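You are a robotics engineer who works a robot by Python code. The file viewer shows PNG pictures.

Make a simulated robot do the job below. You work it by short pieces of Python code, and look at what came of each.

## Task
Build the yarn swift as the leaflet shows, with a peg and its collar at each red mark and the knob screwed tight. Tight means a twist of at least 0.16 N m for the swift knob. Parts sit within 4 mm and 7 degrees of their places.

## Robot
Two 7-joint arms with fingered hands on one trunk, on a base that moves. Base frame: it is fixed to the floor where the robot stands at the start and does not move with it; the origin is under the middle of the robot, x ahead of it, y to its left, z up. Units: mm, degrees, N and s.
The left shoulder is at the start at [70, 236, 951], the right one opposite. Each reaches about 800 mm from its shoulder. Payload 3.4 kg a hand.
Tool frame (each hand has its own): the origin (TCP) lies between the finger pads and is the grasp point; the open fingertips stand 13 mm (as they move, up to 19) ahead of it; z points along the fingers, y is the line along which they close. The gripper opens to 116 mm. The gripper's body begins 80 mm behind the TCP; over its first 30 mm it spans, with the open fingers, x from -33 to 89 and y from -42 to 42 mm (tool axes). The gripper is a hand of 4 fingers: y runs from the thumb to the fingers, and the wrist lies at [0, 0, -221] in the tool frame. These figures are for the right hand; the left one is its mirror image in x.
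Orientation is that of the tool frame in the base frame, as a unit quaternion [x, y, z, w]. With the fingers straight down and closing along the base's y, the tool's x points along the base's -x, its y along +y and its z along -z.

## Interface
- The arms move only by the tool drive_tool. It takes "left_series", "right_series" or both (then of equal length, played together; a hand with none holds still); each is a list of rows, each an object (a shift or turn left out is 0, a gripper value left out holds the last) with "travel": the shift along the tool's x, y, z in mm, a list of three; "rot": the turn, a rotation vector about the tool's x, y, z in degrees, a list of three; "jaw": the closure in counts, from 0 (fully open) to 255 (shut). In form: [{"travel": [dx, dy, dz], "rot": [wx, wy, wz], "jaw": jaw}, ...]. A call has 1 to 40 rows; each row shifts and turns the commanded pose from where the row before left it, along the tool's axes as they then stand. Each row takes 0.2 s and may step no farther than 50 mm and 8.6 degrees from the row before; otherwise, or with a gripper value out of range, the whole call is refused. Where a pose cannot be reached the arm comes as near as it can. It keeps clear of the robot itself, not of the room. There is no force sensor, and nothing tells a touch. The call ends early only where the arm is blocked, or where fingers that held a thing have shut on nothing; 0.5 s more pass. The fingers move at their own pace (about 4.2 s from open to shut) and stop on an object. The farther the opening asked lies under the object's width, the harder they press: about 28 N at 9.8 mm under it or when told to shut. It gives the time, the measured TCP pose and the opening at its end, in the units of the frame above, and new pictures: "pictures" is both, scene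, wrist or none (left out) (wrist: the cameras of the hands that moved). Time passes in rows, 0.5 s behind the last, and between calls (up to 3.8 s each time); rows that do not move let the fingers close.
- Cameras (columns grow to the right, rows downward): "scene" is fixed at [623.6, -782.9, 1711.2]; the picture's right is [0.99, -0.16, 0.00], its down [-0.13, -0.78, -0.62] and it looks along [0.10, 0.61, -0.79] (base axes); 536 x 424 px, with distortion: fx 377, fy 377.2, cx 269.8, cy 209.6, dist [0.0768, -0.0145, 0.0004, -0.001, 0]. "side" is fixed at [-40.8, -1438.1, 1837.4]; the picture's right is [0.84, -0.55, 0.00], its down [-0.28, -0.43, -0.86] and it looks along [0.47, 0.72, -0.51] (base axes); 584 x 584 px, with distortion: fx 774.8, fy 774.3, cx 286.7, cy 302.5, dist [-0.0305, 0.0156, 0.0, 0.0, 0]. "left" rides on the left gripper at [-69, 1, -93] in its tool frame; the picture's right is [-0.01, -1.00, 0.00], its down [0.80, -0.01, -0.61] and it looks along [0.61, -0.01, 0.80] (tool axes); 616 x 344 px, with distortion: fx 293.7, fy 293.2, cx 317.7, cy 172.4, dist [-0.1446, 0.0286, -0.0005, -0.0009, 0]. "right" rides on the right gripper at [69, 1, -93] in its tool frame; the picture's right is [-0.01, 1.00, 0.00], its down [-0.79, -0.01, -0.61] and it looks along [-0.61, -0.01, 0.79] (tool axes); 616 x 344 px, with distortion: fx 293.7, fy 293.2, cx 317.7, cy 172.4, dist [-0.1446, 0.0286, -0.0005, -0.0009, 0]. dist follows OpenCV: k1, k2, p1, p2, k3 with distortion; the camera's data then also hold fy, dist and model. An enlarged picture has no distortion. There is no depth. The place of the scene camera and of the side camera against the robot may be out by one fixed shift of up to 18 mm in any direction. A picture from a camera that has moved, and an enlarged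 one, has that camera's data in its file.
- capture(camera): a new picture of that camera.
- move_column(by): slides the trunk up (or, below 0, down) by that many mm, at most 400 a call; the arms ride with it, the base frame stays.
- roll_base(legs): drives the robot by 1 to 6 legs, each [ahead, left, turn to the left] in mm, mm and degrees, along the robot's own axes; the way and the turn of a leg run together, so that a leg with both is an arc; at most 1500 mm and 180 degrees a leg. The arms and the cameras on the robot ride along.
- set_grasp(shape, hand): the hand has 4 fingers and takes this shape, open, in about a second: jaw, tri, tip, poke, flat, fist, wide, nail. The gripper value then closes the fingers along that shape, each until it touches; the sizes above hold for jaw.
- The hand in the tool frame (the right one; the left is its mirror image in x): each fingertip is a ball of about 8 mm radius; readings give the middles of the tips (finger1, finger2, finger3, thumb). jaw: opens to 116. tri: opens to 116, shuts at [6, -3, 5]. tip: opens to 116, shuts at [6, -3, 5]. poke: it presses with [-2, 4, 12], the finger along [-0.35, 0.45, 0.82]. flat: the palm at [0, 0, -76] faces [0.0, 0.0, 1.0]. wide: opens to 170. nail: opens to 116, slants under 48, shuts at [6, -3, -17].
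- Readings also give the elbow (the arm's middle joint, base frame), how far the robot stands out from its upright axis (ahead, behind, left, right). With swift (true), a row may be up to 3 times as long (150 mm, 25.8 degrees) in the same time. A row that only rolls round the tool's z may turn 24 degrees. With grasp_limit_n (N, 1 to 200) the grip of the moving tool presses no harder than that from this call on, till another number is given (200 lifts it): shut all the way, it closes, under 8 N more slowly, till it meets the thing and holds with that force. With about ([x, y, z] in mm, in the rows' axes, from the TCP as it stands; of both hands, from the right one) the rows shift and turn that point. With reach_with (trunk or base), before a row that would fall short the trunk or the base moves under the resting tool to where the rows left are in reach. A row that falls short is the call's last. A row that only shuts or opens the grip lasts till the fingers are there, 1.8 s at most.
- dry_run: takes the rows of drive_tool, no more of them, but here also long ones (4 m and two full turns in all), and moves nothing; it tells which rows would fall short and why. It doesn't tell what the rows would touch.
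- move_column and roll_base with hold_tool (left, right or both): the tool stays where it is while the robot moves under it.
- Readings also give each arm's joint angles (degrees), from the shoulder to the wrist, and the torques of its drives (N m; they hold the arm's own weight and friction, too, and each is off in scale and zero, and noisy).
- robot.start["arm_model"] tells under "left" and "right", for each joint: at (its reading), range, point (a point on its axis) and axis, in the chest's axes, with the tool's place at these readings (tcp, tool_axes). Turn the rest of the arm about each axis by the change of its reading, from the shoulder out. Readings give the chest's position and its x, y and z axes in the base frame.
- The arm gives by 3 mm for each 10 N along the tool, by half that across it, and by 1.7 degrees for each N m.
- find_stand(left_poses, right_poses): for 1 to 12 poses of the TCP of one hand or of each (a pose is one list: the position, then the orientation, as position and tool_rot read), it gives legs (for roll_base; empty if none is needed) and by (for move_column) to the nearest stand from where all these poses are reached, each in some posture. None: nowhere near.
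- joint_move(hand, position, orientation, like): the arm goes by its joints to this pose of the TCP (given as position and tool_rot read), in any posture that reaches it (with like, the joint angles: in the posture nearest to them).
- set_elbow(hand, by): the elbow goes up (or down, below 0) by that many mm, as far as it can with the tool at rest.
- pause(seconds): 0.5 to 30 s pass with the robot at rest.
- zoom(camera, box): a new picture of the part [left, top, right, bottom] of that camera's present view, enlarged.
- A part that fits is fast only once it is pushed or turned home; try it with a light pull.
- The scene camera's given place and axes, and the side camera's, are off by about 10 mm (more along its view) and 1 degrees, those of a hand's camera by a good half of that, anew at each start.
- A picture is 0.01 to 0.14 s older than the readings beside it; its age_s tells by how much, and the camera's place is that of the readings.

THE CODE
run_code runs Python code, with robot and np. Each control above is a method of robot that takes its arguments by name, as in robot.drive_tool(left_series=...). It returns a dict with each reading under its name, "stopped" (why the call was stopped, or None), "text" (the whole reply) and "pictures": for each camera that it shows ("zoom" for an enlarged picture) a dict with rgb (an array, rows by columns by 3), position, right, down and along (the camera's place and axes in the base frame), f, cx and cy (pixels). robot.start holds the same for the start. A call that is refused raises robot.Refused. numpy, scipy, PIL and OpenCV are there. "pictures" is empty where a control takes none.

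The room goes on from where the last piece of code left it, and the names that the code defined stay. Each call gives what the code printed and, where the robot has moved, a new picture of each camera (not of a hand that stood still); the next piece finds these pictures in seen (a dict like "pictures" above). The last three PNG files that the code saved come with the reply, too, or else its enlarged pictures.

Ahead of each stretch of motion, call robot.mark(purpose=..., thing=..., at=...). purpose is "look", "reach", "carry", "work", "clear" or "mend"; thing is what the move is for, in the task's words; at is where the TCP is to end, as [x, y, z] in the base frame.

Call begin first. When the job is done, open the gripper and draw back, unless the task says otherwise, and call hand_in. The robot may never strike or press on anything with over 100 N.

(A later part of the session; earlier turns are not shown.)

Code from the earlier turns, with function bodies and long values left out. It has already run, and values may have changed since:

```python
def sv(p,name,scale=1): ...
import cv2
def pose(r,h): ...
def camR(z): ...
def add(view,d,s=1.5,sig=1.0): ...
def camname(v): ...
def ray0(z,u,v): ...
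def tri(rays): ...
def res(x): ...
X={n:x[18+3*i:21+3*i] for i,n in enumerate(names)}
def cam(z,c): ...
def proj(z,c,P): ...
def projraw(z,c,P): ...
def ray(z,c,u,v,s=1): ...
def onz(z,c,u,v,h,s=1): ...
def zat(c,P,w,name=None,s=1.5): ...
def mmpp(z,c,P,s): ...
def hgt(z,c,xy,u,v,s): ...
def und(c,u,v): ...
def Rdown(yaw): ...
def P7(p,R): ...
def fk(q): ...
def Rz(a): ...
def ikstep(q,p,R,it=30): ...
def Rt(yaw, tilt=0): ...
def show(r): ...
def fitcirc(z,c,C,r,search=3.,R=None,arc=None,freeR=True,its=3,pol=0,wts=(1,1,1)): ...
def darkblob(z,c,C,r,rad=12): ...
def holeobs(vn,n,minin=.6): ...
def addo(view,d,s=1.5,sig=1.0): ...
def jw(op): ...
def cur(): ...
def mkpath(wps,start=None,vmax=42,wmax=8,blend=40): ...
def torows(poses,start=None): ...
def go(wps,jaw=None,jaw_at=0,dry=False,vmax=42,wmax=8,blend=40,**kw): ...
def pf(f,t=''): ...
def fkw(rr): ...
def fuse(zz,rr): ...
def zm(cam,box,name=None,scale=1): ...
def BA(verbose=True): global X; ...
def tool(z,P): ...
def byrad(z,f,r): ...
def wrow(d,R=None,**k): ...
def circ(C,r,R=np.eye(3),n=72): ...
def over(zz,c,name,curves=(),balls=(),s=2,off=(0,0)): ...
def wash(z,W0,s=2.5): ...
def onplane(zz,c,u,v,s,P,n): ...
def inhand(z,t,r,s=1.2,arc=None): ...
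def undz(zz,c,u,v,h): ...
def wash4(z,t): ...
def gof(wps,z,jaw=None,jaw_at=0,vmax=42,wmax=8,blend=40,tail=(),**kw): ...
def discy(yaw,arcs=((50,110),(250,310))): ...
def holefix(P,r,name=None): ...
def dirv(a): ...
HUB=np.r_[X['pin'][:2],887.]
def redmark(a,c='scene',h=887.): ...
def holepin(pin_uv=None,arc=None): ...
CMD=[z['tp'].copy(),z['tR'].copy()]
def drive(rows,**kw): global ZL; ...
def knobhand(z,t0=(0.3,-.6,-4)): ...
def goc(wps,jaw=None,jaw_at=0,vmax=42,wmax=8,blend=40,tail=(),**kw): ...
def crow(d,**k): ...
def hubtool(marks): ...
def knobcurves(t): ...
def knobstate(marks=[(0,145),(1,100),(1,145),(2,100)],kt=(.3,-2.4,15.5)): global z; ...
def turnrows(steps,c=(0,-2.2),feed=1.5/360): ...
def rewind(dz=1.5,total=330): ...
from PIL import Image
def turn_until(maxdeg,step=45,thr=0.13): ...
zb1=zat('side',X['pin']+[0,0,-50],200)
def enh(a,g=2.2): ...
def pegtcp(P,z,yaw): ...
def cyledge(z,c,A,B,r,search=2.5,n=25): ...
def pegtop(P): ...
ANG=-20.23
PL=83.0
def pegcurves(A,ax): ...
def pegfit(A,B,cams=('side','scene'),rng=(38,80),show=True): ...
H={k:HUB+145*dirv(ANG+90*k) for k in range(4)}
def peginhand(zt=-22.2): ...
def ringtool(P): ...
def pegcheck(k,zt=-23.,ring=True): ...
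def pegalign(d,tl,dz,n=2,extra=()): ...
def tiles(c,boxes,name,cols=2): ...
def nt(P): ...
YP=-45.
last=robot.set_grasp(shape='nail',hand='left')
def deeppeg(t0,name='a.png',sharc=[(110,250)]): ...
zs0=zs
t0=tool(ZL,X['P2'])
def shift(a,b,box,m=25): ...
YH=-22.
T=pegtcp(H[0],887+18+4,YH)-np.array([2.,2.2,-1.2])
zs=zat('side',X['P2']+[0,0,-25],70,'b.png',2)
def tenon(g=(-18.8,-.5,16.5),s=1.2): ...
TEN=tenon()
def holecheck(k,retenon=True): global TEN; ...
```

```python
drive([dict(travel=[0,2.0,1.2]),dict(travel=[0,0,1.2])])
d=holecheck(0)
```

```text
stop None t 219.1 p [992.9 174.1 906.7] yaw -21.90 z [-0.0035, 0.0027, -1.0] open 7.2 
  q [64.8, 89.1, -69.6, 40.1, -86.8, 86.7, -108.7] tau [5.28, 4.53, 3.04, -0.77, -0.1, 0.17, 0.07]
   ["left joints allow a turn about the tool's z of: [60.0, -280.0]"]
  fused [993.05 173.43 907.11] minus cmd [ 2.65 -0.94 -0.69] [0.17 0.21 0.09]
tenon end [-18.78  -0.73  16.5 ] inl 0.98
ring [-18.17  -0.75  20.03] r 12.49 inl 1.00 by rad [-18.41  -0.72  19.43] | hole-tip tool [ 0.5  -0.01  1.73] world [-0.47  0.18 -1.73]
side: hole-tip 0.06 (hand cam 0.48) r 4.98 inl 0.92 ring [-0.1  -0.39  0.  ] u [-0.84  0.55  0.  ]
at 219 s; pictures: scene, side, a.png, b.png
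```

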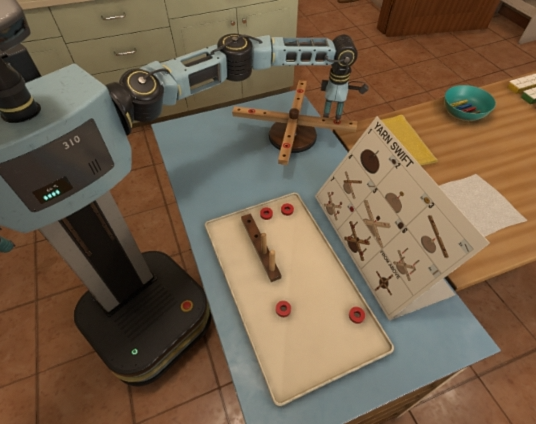

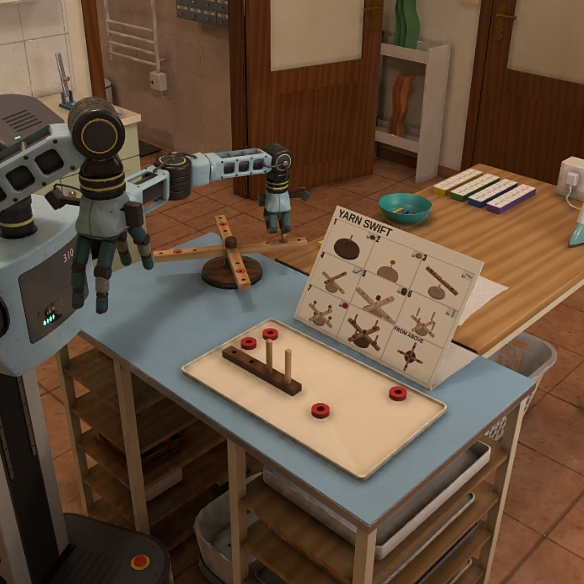

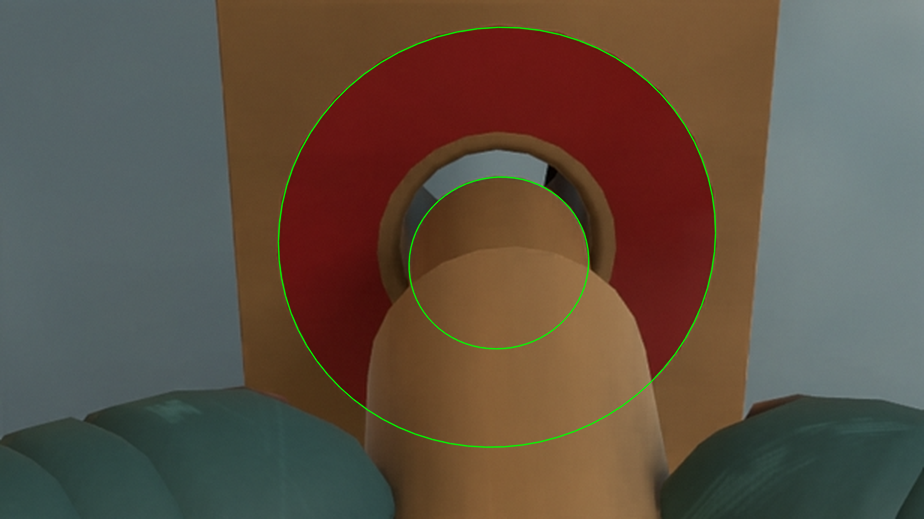

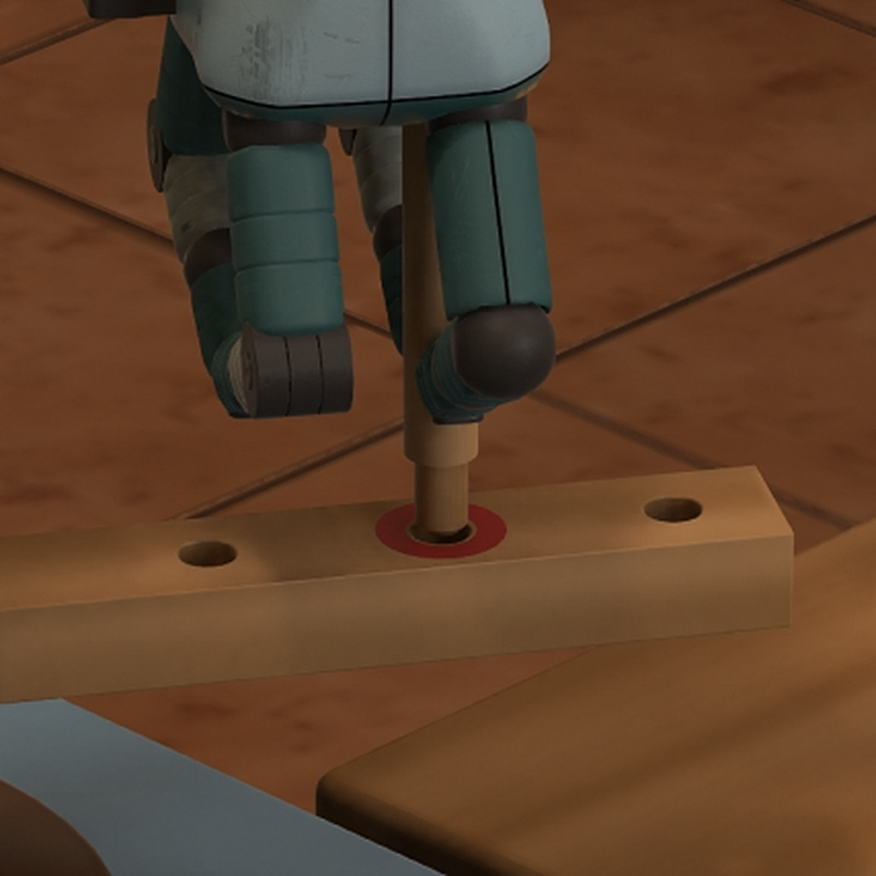

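```python
drive([dict(travel=[0,0,2.]),dict(travel=[0,0,2.]),dict(travel=[0,0,1.5])])
d=holecheck(0,False)
```

```text
stop None t 220.0 p [992.8 174.8 901.6] yaw -21.90 z [-0.0016, 0.0023, -1.0] open 7.3 
  q [63.8, 89.2, -70.3, 40.1, -85.4, 85.6, -108.9] tau [4.7, 4.09, 2.93, -1.23, -0.17, 0.35, -0.03]
   ["left joints allow a turn about the tool's z of: [60.0, -280.0]"]
  fused [992.73 175.02 901.89] minus cmd [ 2.32  0.65 -0.41] [0.11 0.11 0.12]
ring [-20.87  -1.45  14.84] r 12.10 inl 0.84 by rad [-19.76  -1.62  17.62] | hole-tip tool [-1.53 -0.8  -1.77] world [ 1.13 -1.32  1.76]
side: hole-tip -0.64 (hand cam -1.66) r 4.95 inl 0.96 ring [-0.82 -1.09  0.  ] u [-0.84  0.55  0.  ]
at 220 s; pictures: scene, left, side, a.png, b.png
```

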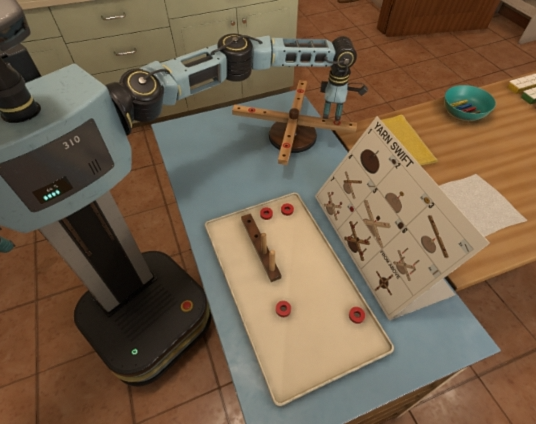

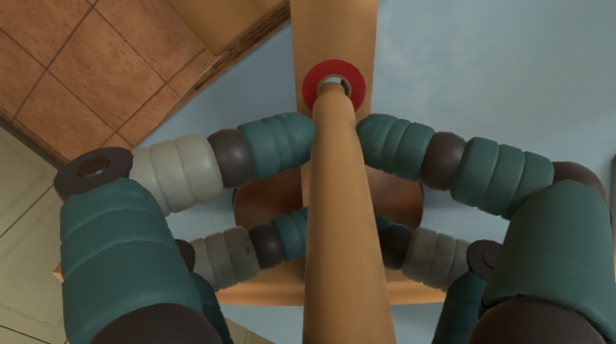

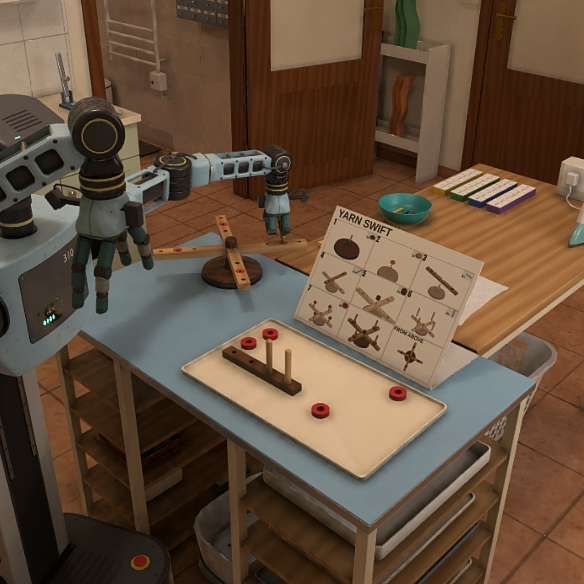

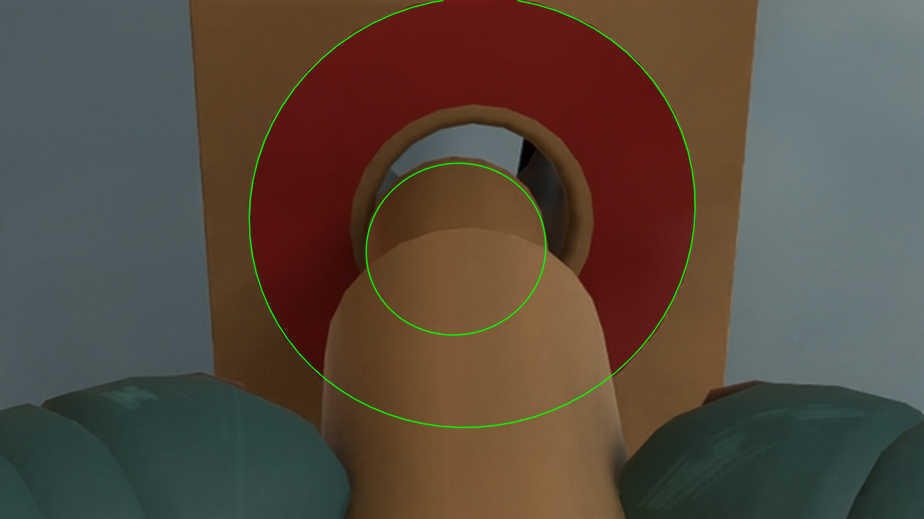

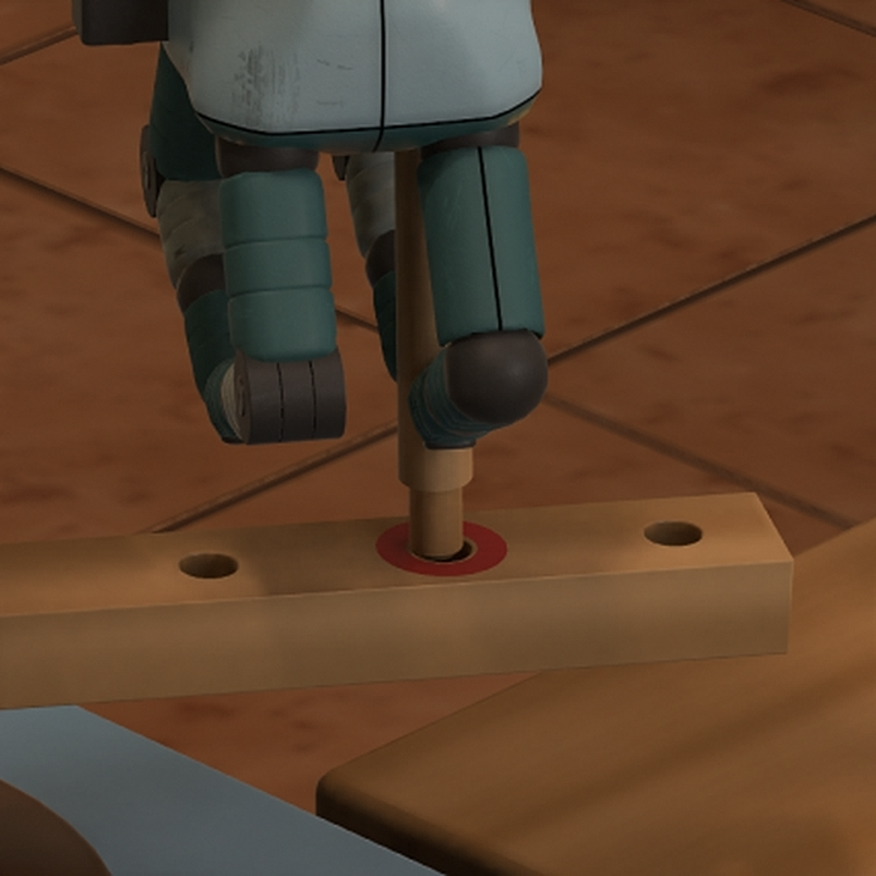

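```python
zb2=zat('side',X['pin']+[0,0,-50],200)
Image.fromarray(np.hstack([zb1['rgb'],zb2['rgb']])).resize((1752,876),Image.LANCZOS).save('c.png')
for n_,b in dict(baseL=(195,300,250,370),baseR=(350,300,395,370),armL=(80,262,200,310),armR=(470,222,525,268),armN=(300,340,360,395)).items(): print(n_,np.round(shift(zb1,zb2,b,10),2))
print(mmpp(zb2,'side',HUB,1))
zs=zat('side',X['pin']+[0,0,-10],60,'b.png',2)
print(tenon(TEN,.8))
```

```text
baseL [-0.04  1.12  0.73]
baseR [-0.05 -0.06  0.98]
armL [ 0.01 -4.83  0.75]
armR [0.14 5.15 0.86]
armN [-1.2   0.05  0.98]
0.9316550551948706
tenon end [-19.12  -0.73  16.5 ] inl 0.98
[-19.12  -0.73  16.5 ]
at 220 s; pictures: c.png, b.png
```

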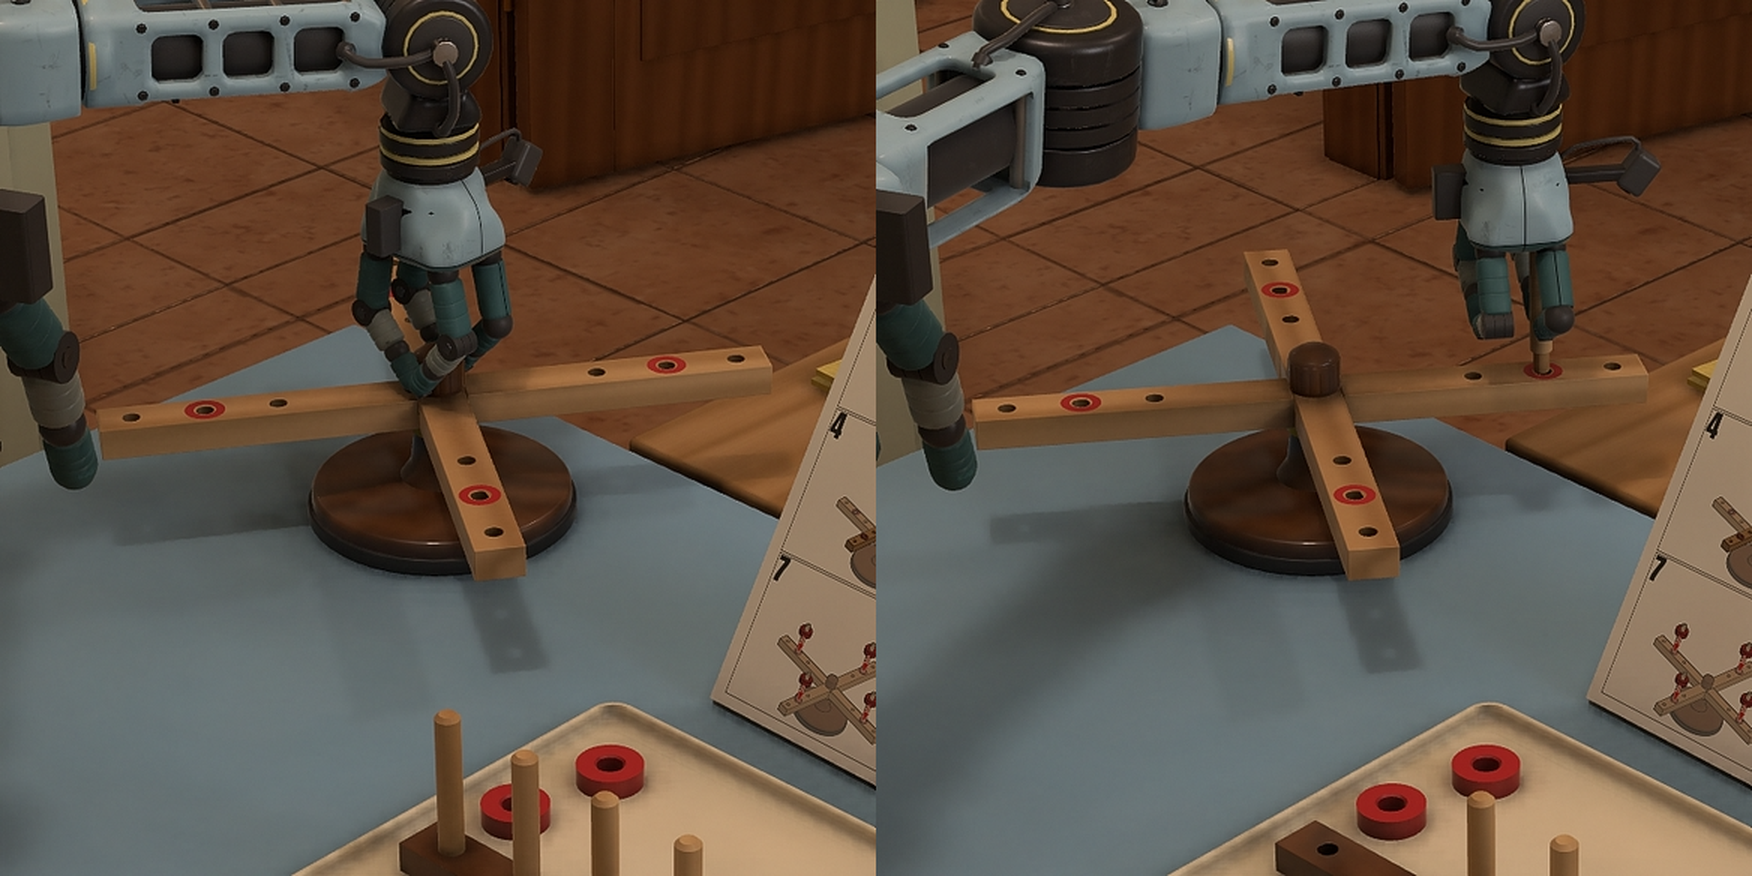

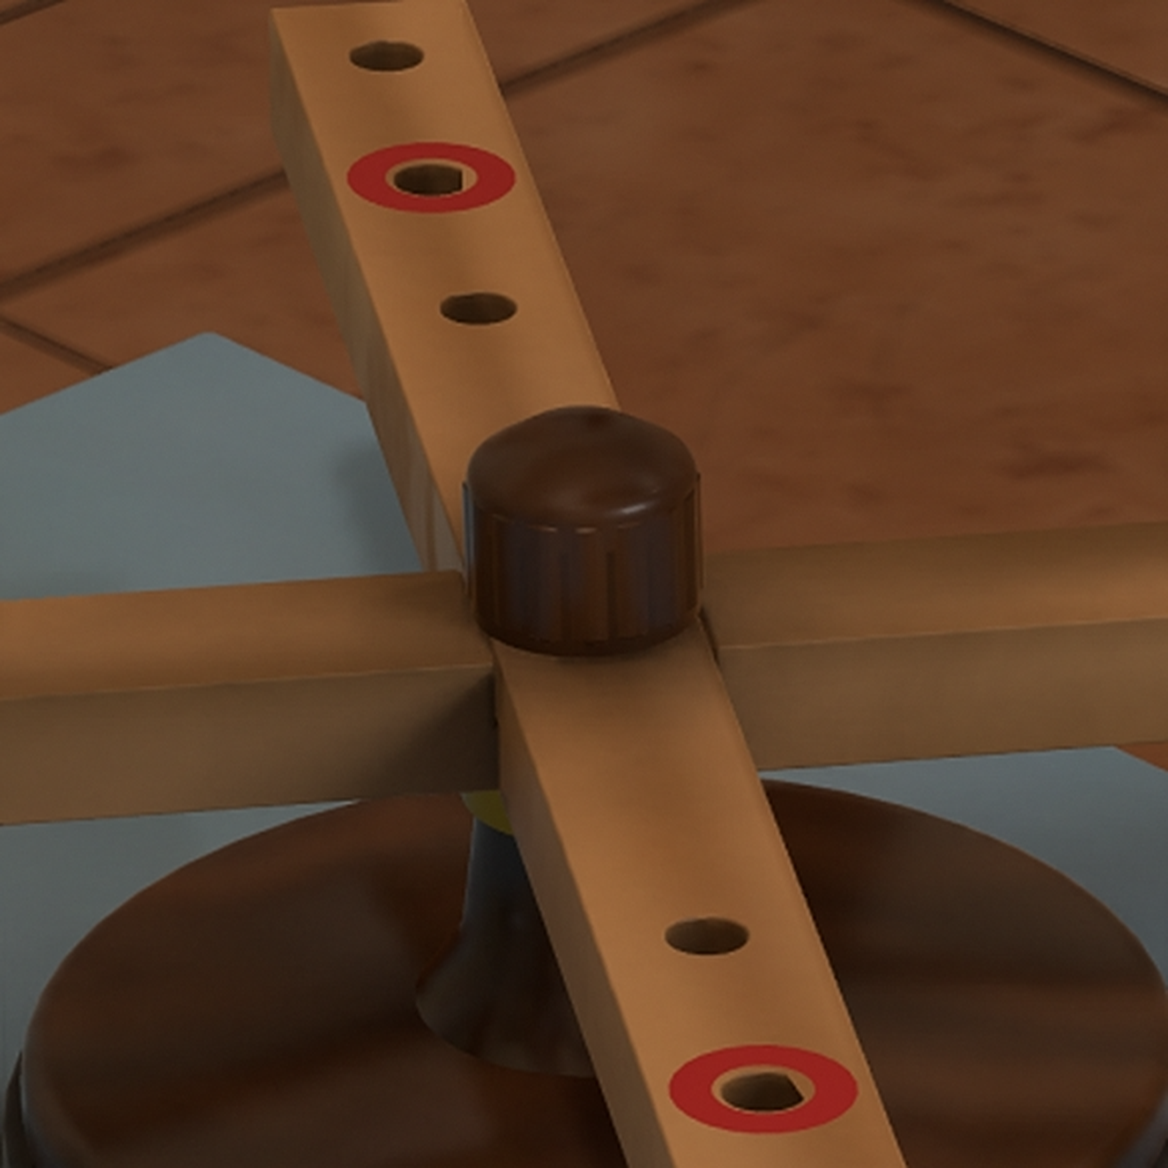

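```python
drive([dict(travel=[-1.1,-.8,0.])])
d=holecheck(0,False)
```

```text
stop None t 220.7 p [992.8 174.8 901. ] yaw -21.90 z [-0.0035, 0.0027, -1.0] open 7.3 
  q [63.9, 89.0, -70.1, 40.1, -85.7, 85.7, -108.6] tau [5.39, 4.55, 3.26, -0.85, -0.24, 0.19, 0.04]
   ["left joints allow a turn about the tool's z of: [60.0, -280.0]"]
  fused [992.51 173.92 901.4 ] minus cmd [ 1.38  0.71 -0.9 ] [0.17 0.2  0.11]
ring [-18.41  -0.37  14.32] r 12.39 inl 1.00 by rad [-18.31  -0.38  14.54] | hole-tip tool [ 0.42  0.35 -3.57] world [-0.25  0.48  3.57]
side: hole-tip 0.51 (hand cam 0.49) r 4.96 inl 0.62 ring [-0.1   0.22  0.  ] u [-0.84  0.55  0.  ]
at 221 s; pictures: scene, side, a.png, b.png
```

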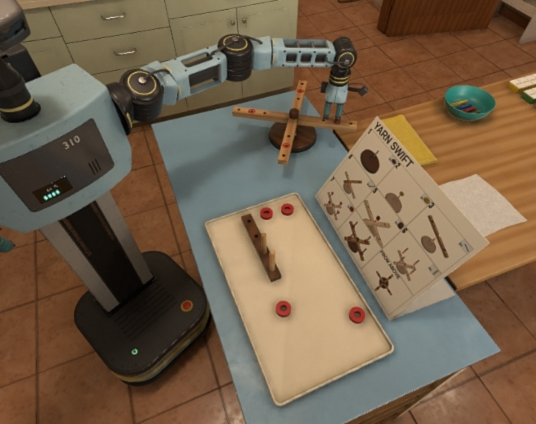

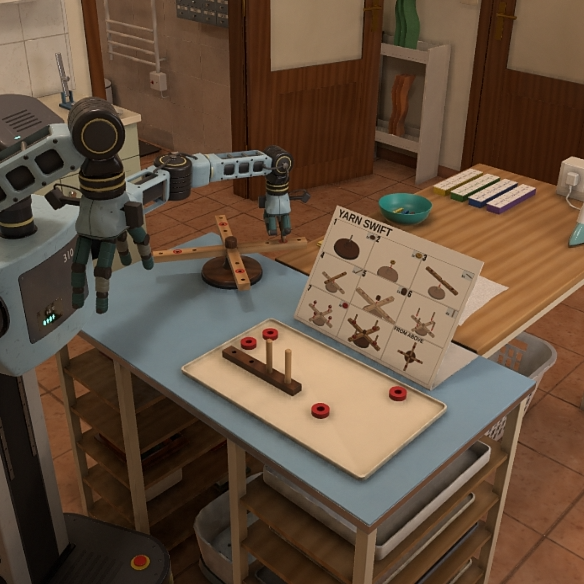

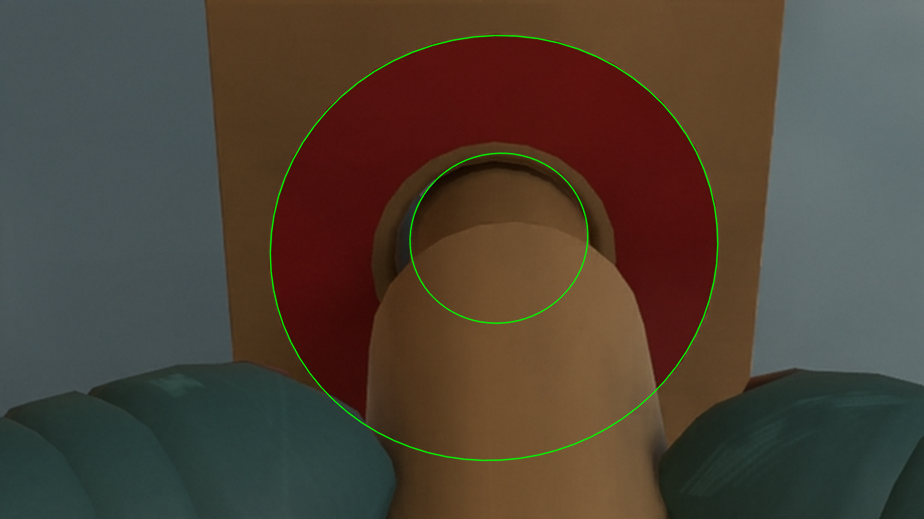

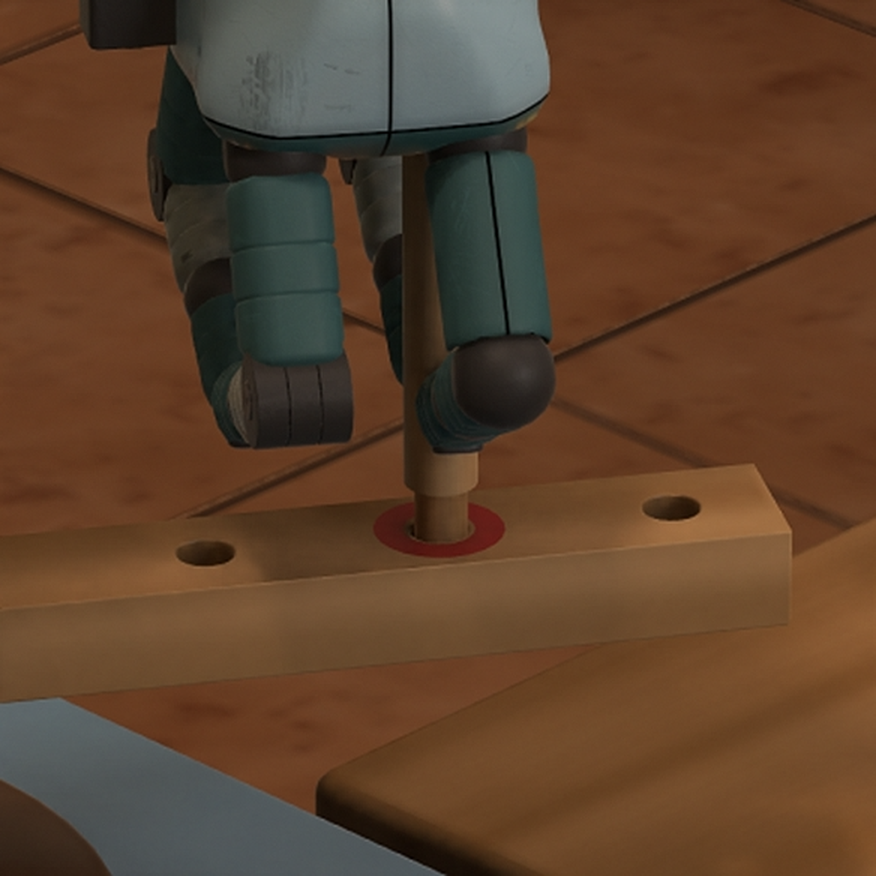

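```python
drive([dict(travel=[0,0,a]) for a in(3,4,4,3)])
d=holecheck(0,False)
```

```text
stop None t 222.3 p [992.4 172.8 887.8] yaw -21.90 z [-0.0016, 0.0023, -1.0] open 6.8 
  q [61.7, 88.8, -71.6, 39.8, -83.0, 83.3, -108.9] tau [4.81, 4.8, 3.13, -1.13, -0.12, 0.32, 0.06]
   ["left joints allow a turn about the tool's z of: [60.0, -280.0]"]
  fused [992.19 173.6  887.27] minus cmd [ 1.07  0.39 -1.03] [0.15 0.16 0.12]
ring [-20.51  -0.59   0.21] r 12.04 inl 0.69 by rad [-19.15  -0.77   3.12] | hole-tip tool [ -1.04   0.05 -16.33] world [ 1.03 -0.38 16.33]
side: hole-tip 2.09 (hand cam -1.01) r 5.35 inl 0.33 ring [1.04 0.12 0.  ] u [-0.84  0.55  0.  ]
at 222 s; pictures: scene, left, side, a.png, b.png
```

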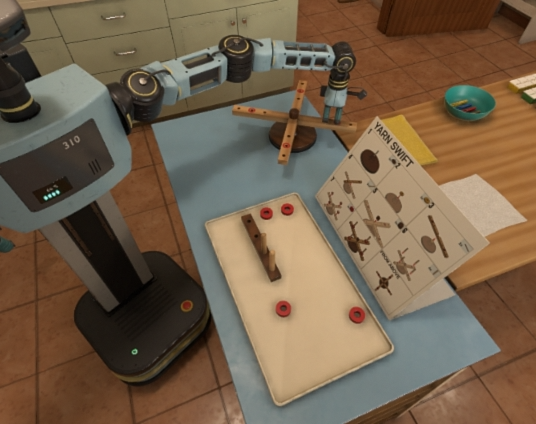

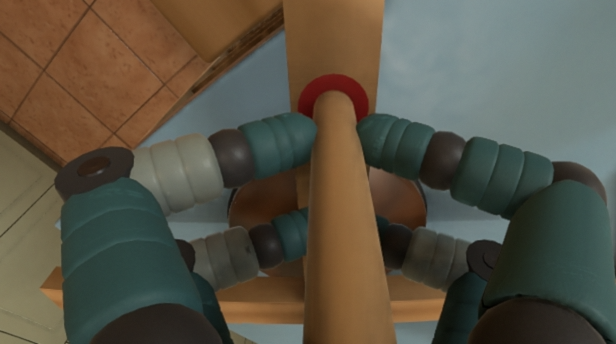

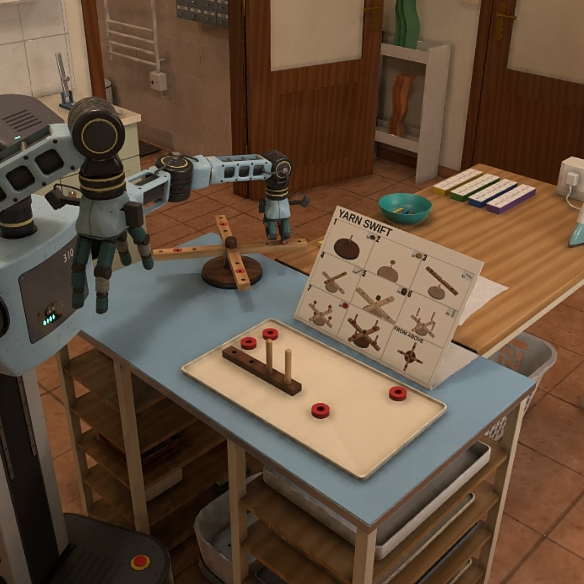

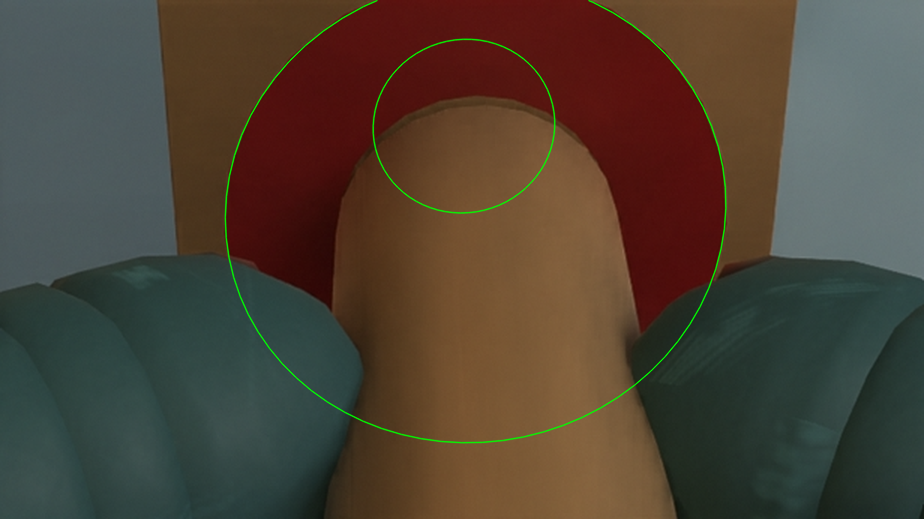

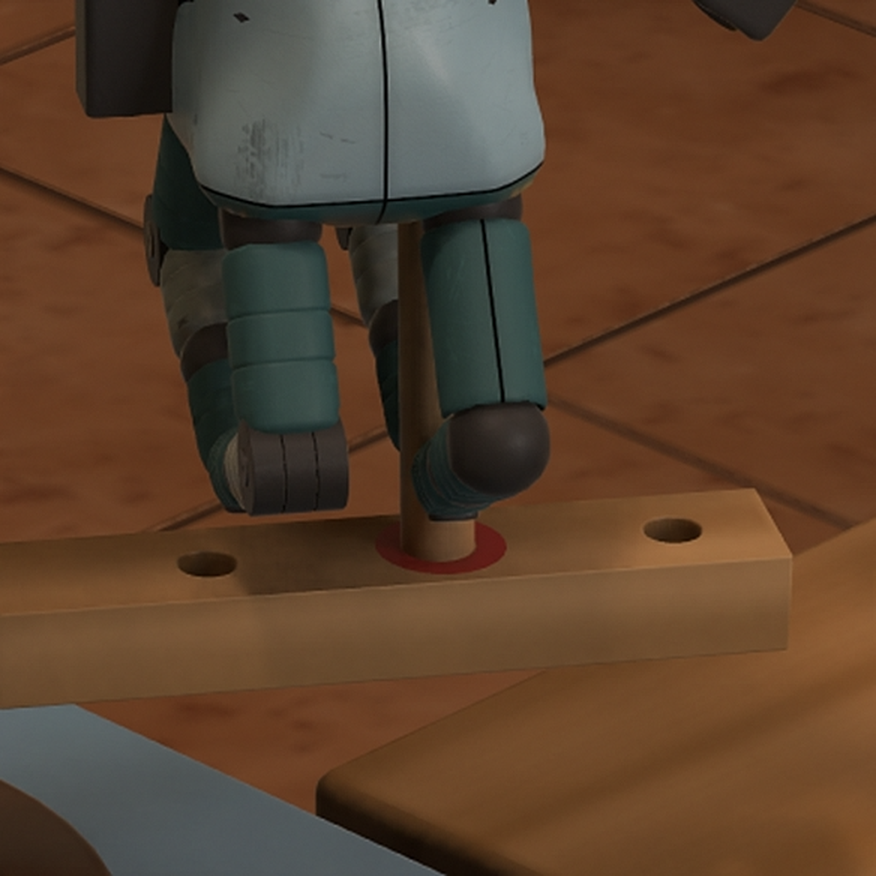

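```python
robot.mark(purpose='work',thing='peg',at=[992,174,884])
drive([dict(travel=[0,0,a]) for a in(2,2)])
z=zm('left',[270,50,400,140],'a.png',1.5)
zs=zat('side',H[0]+[0,0,20],60,'b.png',1.5)
zb2=zat('side',X['pin']+[0,0,-50],200)
for n_,b in dict(baseL=(195,335,250,375),baseR=(350,300,395,370),armL=(80,262,200,310),armR=(470,222,525,268)).items(): print(n_,np.round(shift(zb1,zb2,b,14),2))
```

```text
stop None t 223.0 p [991.6 173.9 885.5] yaw -21.90 z [0.0008, 0.0039, -1.0] open 6.8 
  q [61.3, 88.8, -71.8, 39.8, -82.4, 82.7, -109.0] tau [3.03, 3.72, 1.65, -1.36, -0.19, 0.8, 0.0]
   ["left joints allow a turn about the tool's z of: [60.0, -280.0]"]
  fused [991.42 174.21 885.94] minus cmd [0.3  1.   1.64] [ 0.16 -0.    0.11]
baseL [-0.06  0.4   0.93]
baseR [-0.02 -0.04  0.98]
armL [-0.16 -5.89  0.71]
armR [0.19 6.65 0.82]
at 223 s; pictures: scene, side, a.png, b.png
```

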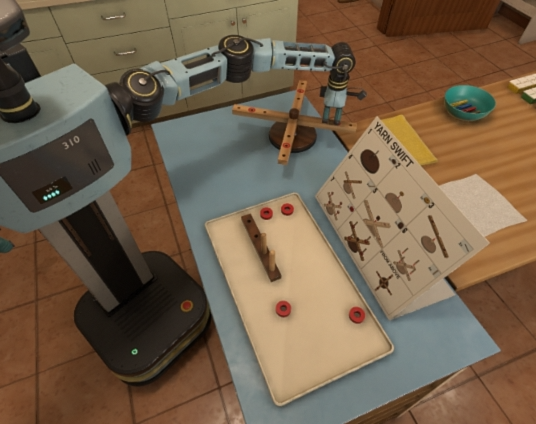

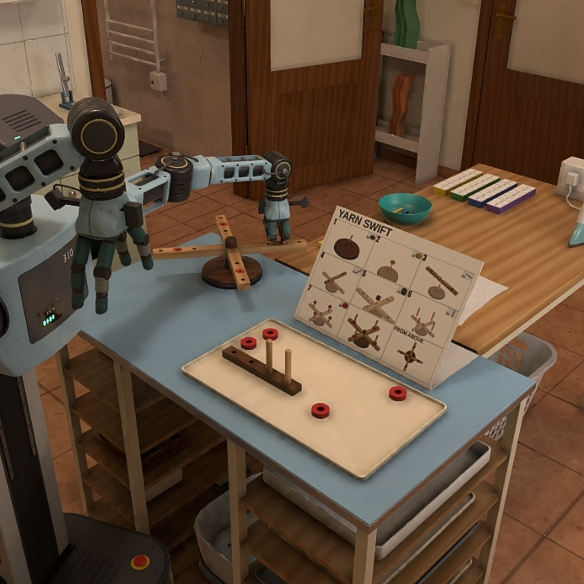

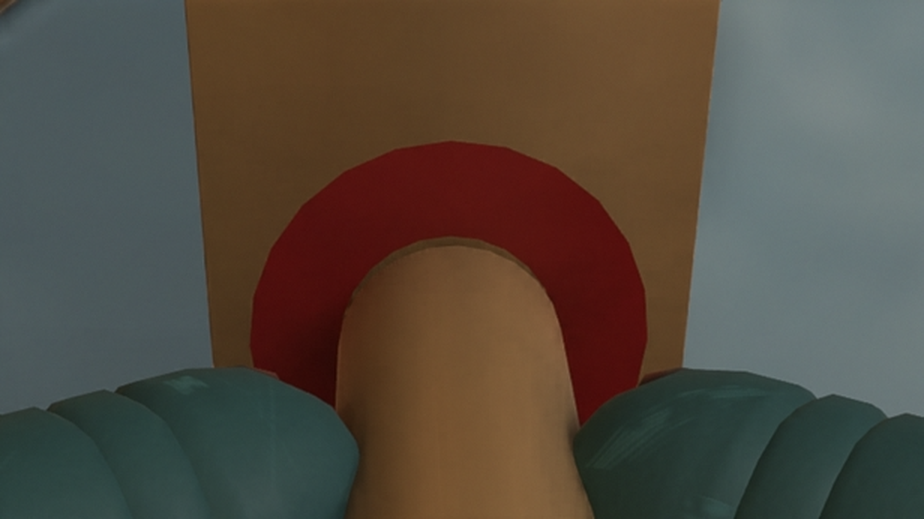

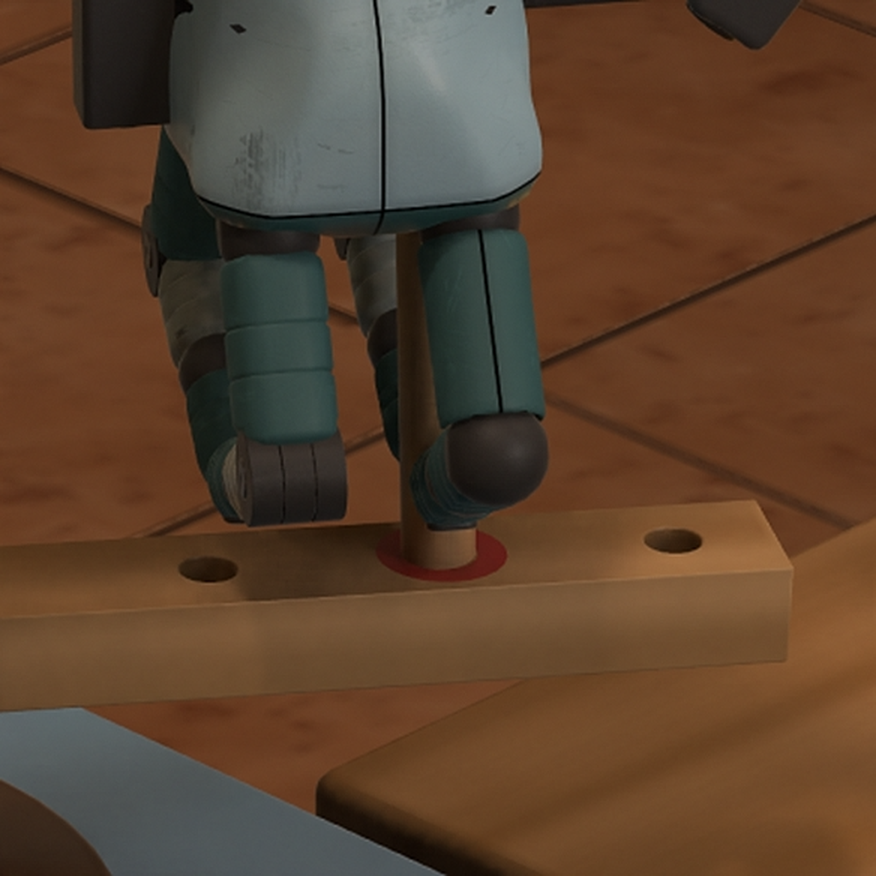

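```python
robot.mark(purpose='clear',thing='peg',at=[991,173,990])
drive([dict(travel=[0,0,-3.5]),dict(travel=[0,0,-2.5]),dict(jaw=jw(30))])
T=pegtcp(X['P3'],830,YP)-np.array([-1.2,2.5,-1.2])
robot.mark(purpose='reach',thing='peg',at=[float(a) for a in T])
p0=CMD[0].copy()
goc([(np.r_[p0[:2],1010],CMD[1].copy()),(np.array([790,-60,990.]),Rt(-35)),(np.r_[T[:2],955],Rt(YP)),(T,Rt(YP))],blend=35)
t0=tool(ZL,X['P3']);print(t0)
tp=deeppeg(t0)
zs=zat('side',HUB+[0,0,20],200,'b.png',1.5)
```

```text
stop None t 224.5 p [990.9 173.9 889.9] yaw -21.90 z [-0.0032, 0.0047, -1.0] open 30.5 
  q [61.7, 89.2, -71.3, 40.7, -83.1, 83.5, -108.5] tau [5.44, 4.5, 3.16, -1.38, -0.13, 0.21, -0.03]
   ["left joints allow a turn about the tool's z of: [60.0, -280.0]"]
  fused [991.33 173.91 889.43] minus cmd [ 0.21  0.7  -0.87] [0.24 0.22 0.14]
stop None t 229.7 p [ 686.6 -237.8  829.8] yaw -44.92 z [-0.0037, 0.0015, -1.0] open 30.3 
  q [63.0, 65.2, -76.9, 114.4, -104.8, 84.1, -33.8] tau [12.72, 1.86, 5.3, -0.03, -0.14, 0.17, -0.04]
   ["left joints allow a turn about the tool's z of: [140.0, -210.0]"]
  fused [ 686.48 -237.79  830.2 ] minus cmd [-1.97  3.88 -1.  ] [0.05 0.2  0.09]
20 [[-19.2, 22.5, -16.8], [19.2, 23.2, -16.8], [18.5, -23.1, -17.5], [-18.1, -23.6, -16.4]]
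[-20.29  -0.6  -75.58]
sil y -1.12..-1.01 r 7.09 inl 0.94 | if upright: x -21.00 top z -75.96 | for top z -75.6: x top -20.24 shoulder -20.86 inl 0.95 1.00
at 230 s; pictures: scene, left, side, a.png, b.png
```

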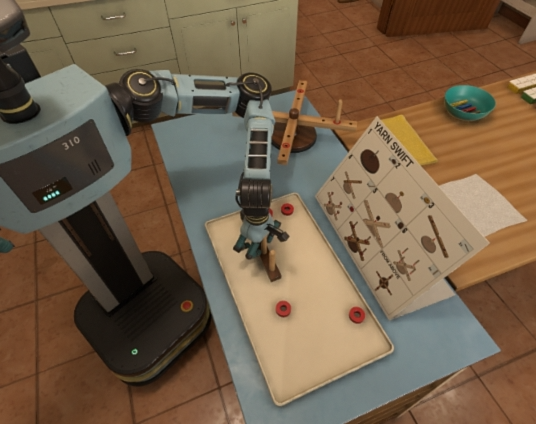

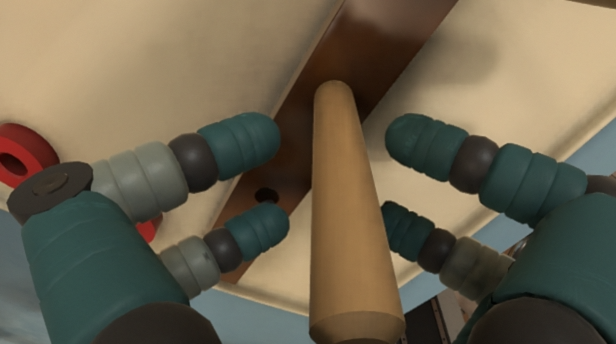

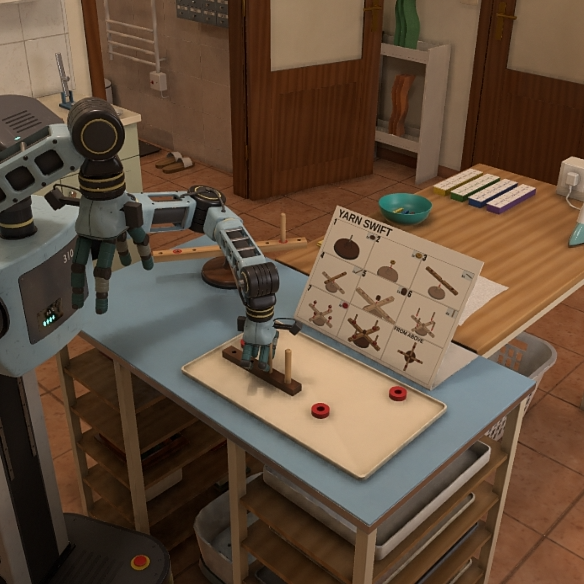

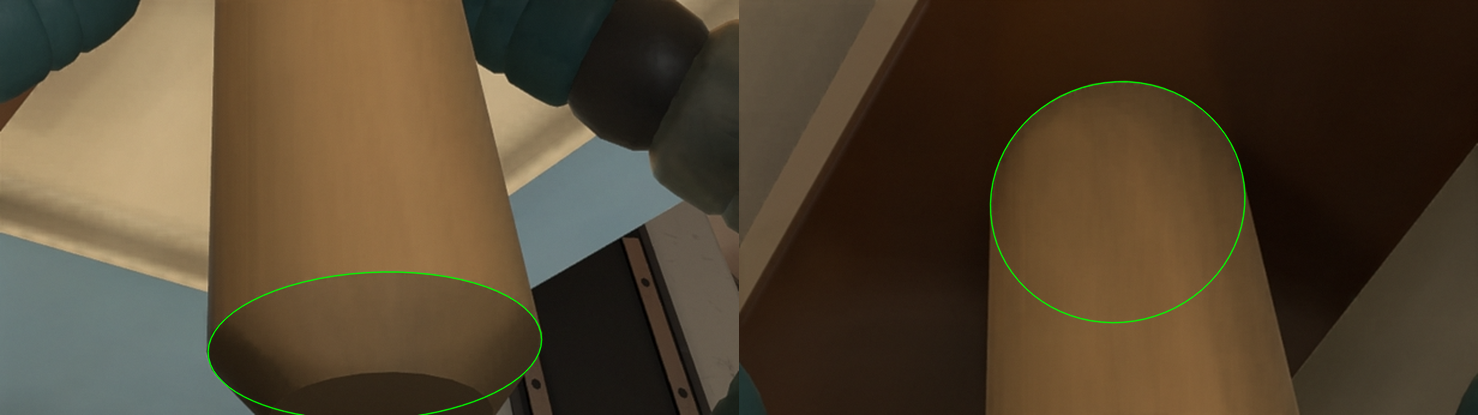

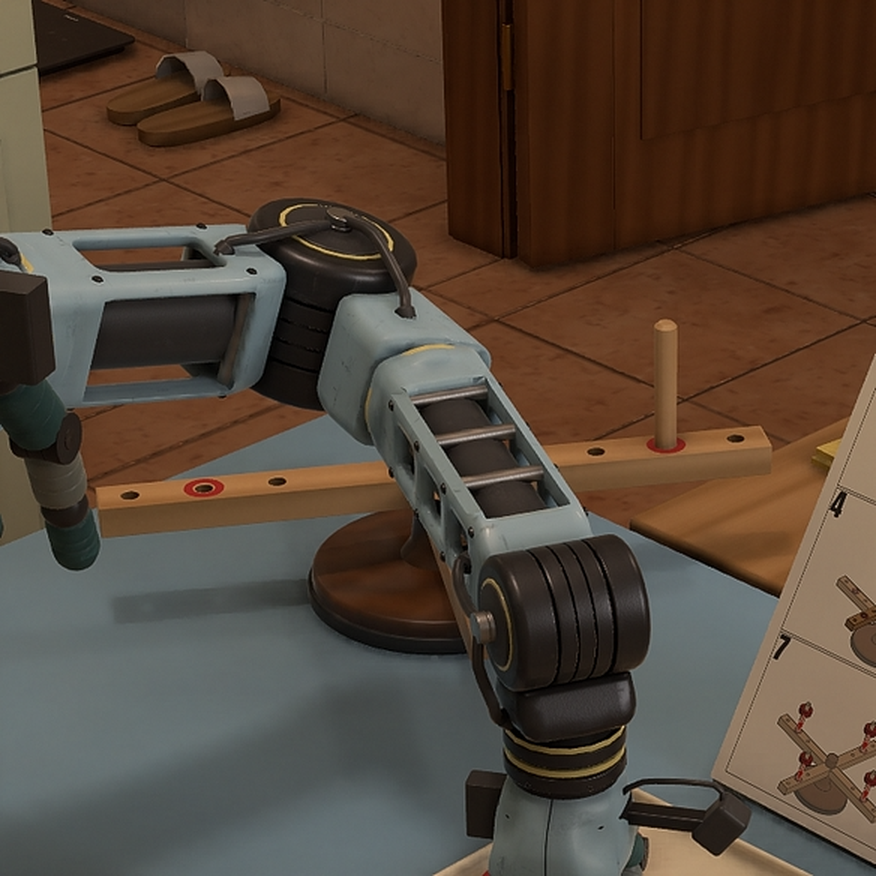

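```python
def pegxy(zt=-80.5):
    w=lambda t:ZL['tp']+ZL['tR']@np.array(t,float)
    z=zm('left',[150,20,520,344]);e=cyledge(z,'left',w([-19,0,zt+8]),w([-19,0,zt+78]),7,2.5,n=40);b=tool(z,e['B'])
    z2=zat('left',w([-19,0,zt+PL]),110);g=fitcirc(z2,'left',w([-19,b[1],zt+PL]),7,2.5,R=z['tR'],arc=[(110,250)],freeR=False);t=tool(z2,g['C'])
    print('shoulder',t,'inl %.2f'%g['inl'],'y top %.2f'%tool(z,e['A'])[1]);return t
drive([dict(travel=[-1.3,-.6,2.],jaw=jw(22)),dict(travel=[0,0,2.])])
t=pegxy(tool(ZL,X['P3'])[2])
for k in(2,3): redmark(ANG+90*k,'side') if k==2 else redmark(ANG+90*k,'scene')
```

```text
stop None t 230.6 p [ 687.2 -239.8  826.2] yaw -44.92 z [-0.0037, 0.0015, -1.0] open 21.5 
  q [62.7, 64.6, -77.1, 113.4, -105.2, 83.7, -34.1] tau [11.51, 2.0, 4.86, 0.27, -0.23, 0.19, 0.06]
   ["left joints allow a turn about the tool's z of: [140.0, -210.0]"]
  fused [ 687.08 -239.77  826.22] minus cmd [-1.86  3.25 -0.98] [0.07 0.21 0.08]
shoulder [-18.35  -0.52   3.43] inl 1.00 y top -0.51
red side 159.77 (array([736.93, 268.85, 887.  ]), 12.4, 1.0)
   angle 159.44 dist 145.56
red scene 249.77 (array([821.36,  82.19, 887.  ]), 12.38, 1.0)
   angle -110.94 dist 145.13
at 231 s; pictures: scene, left, side, 703_zoom.png, 704_zoom.png, 705_zoom.png
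```

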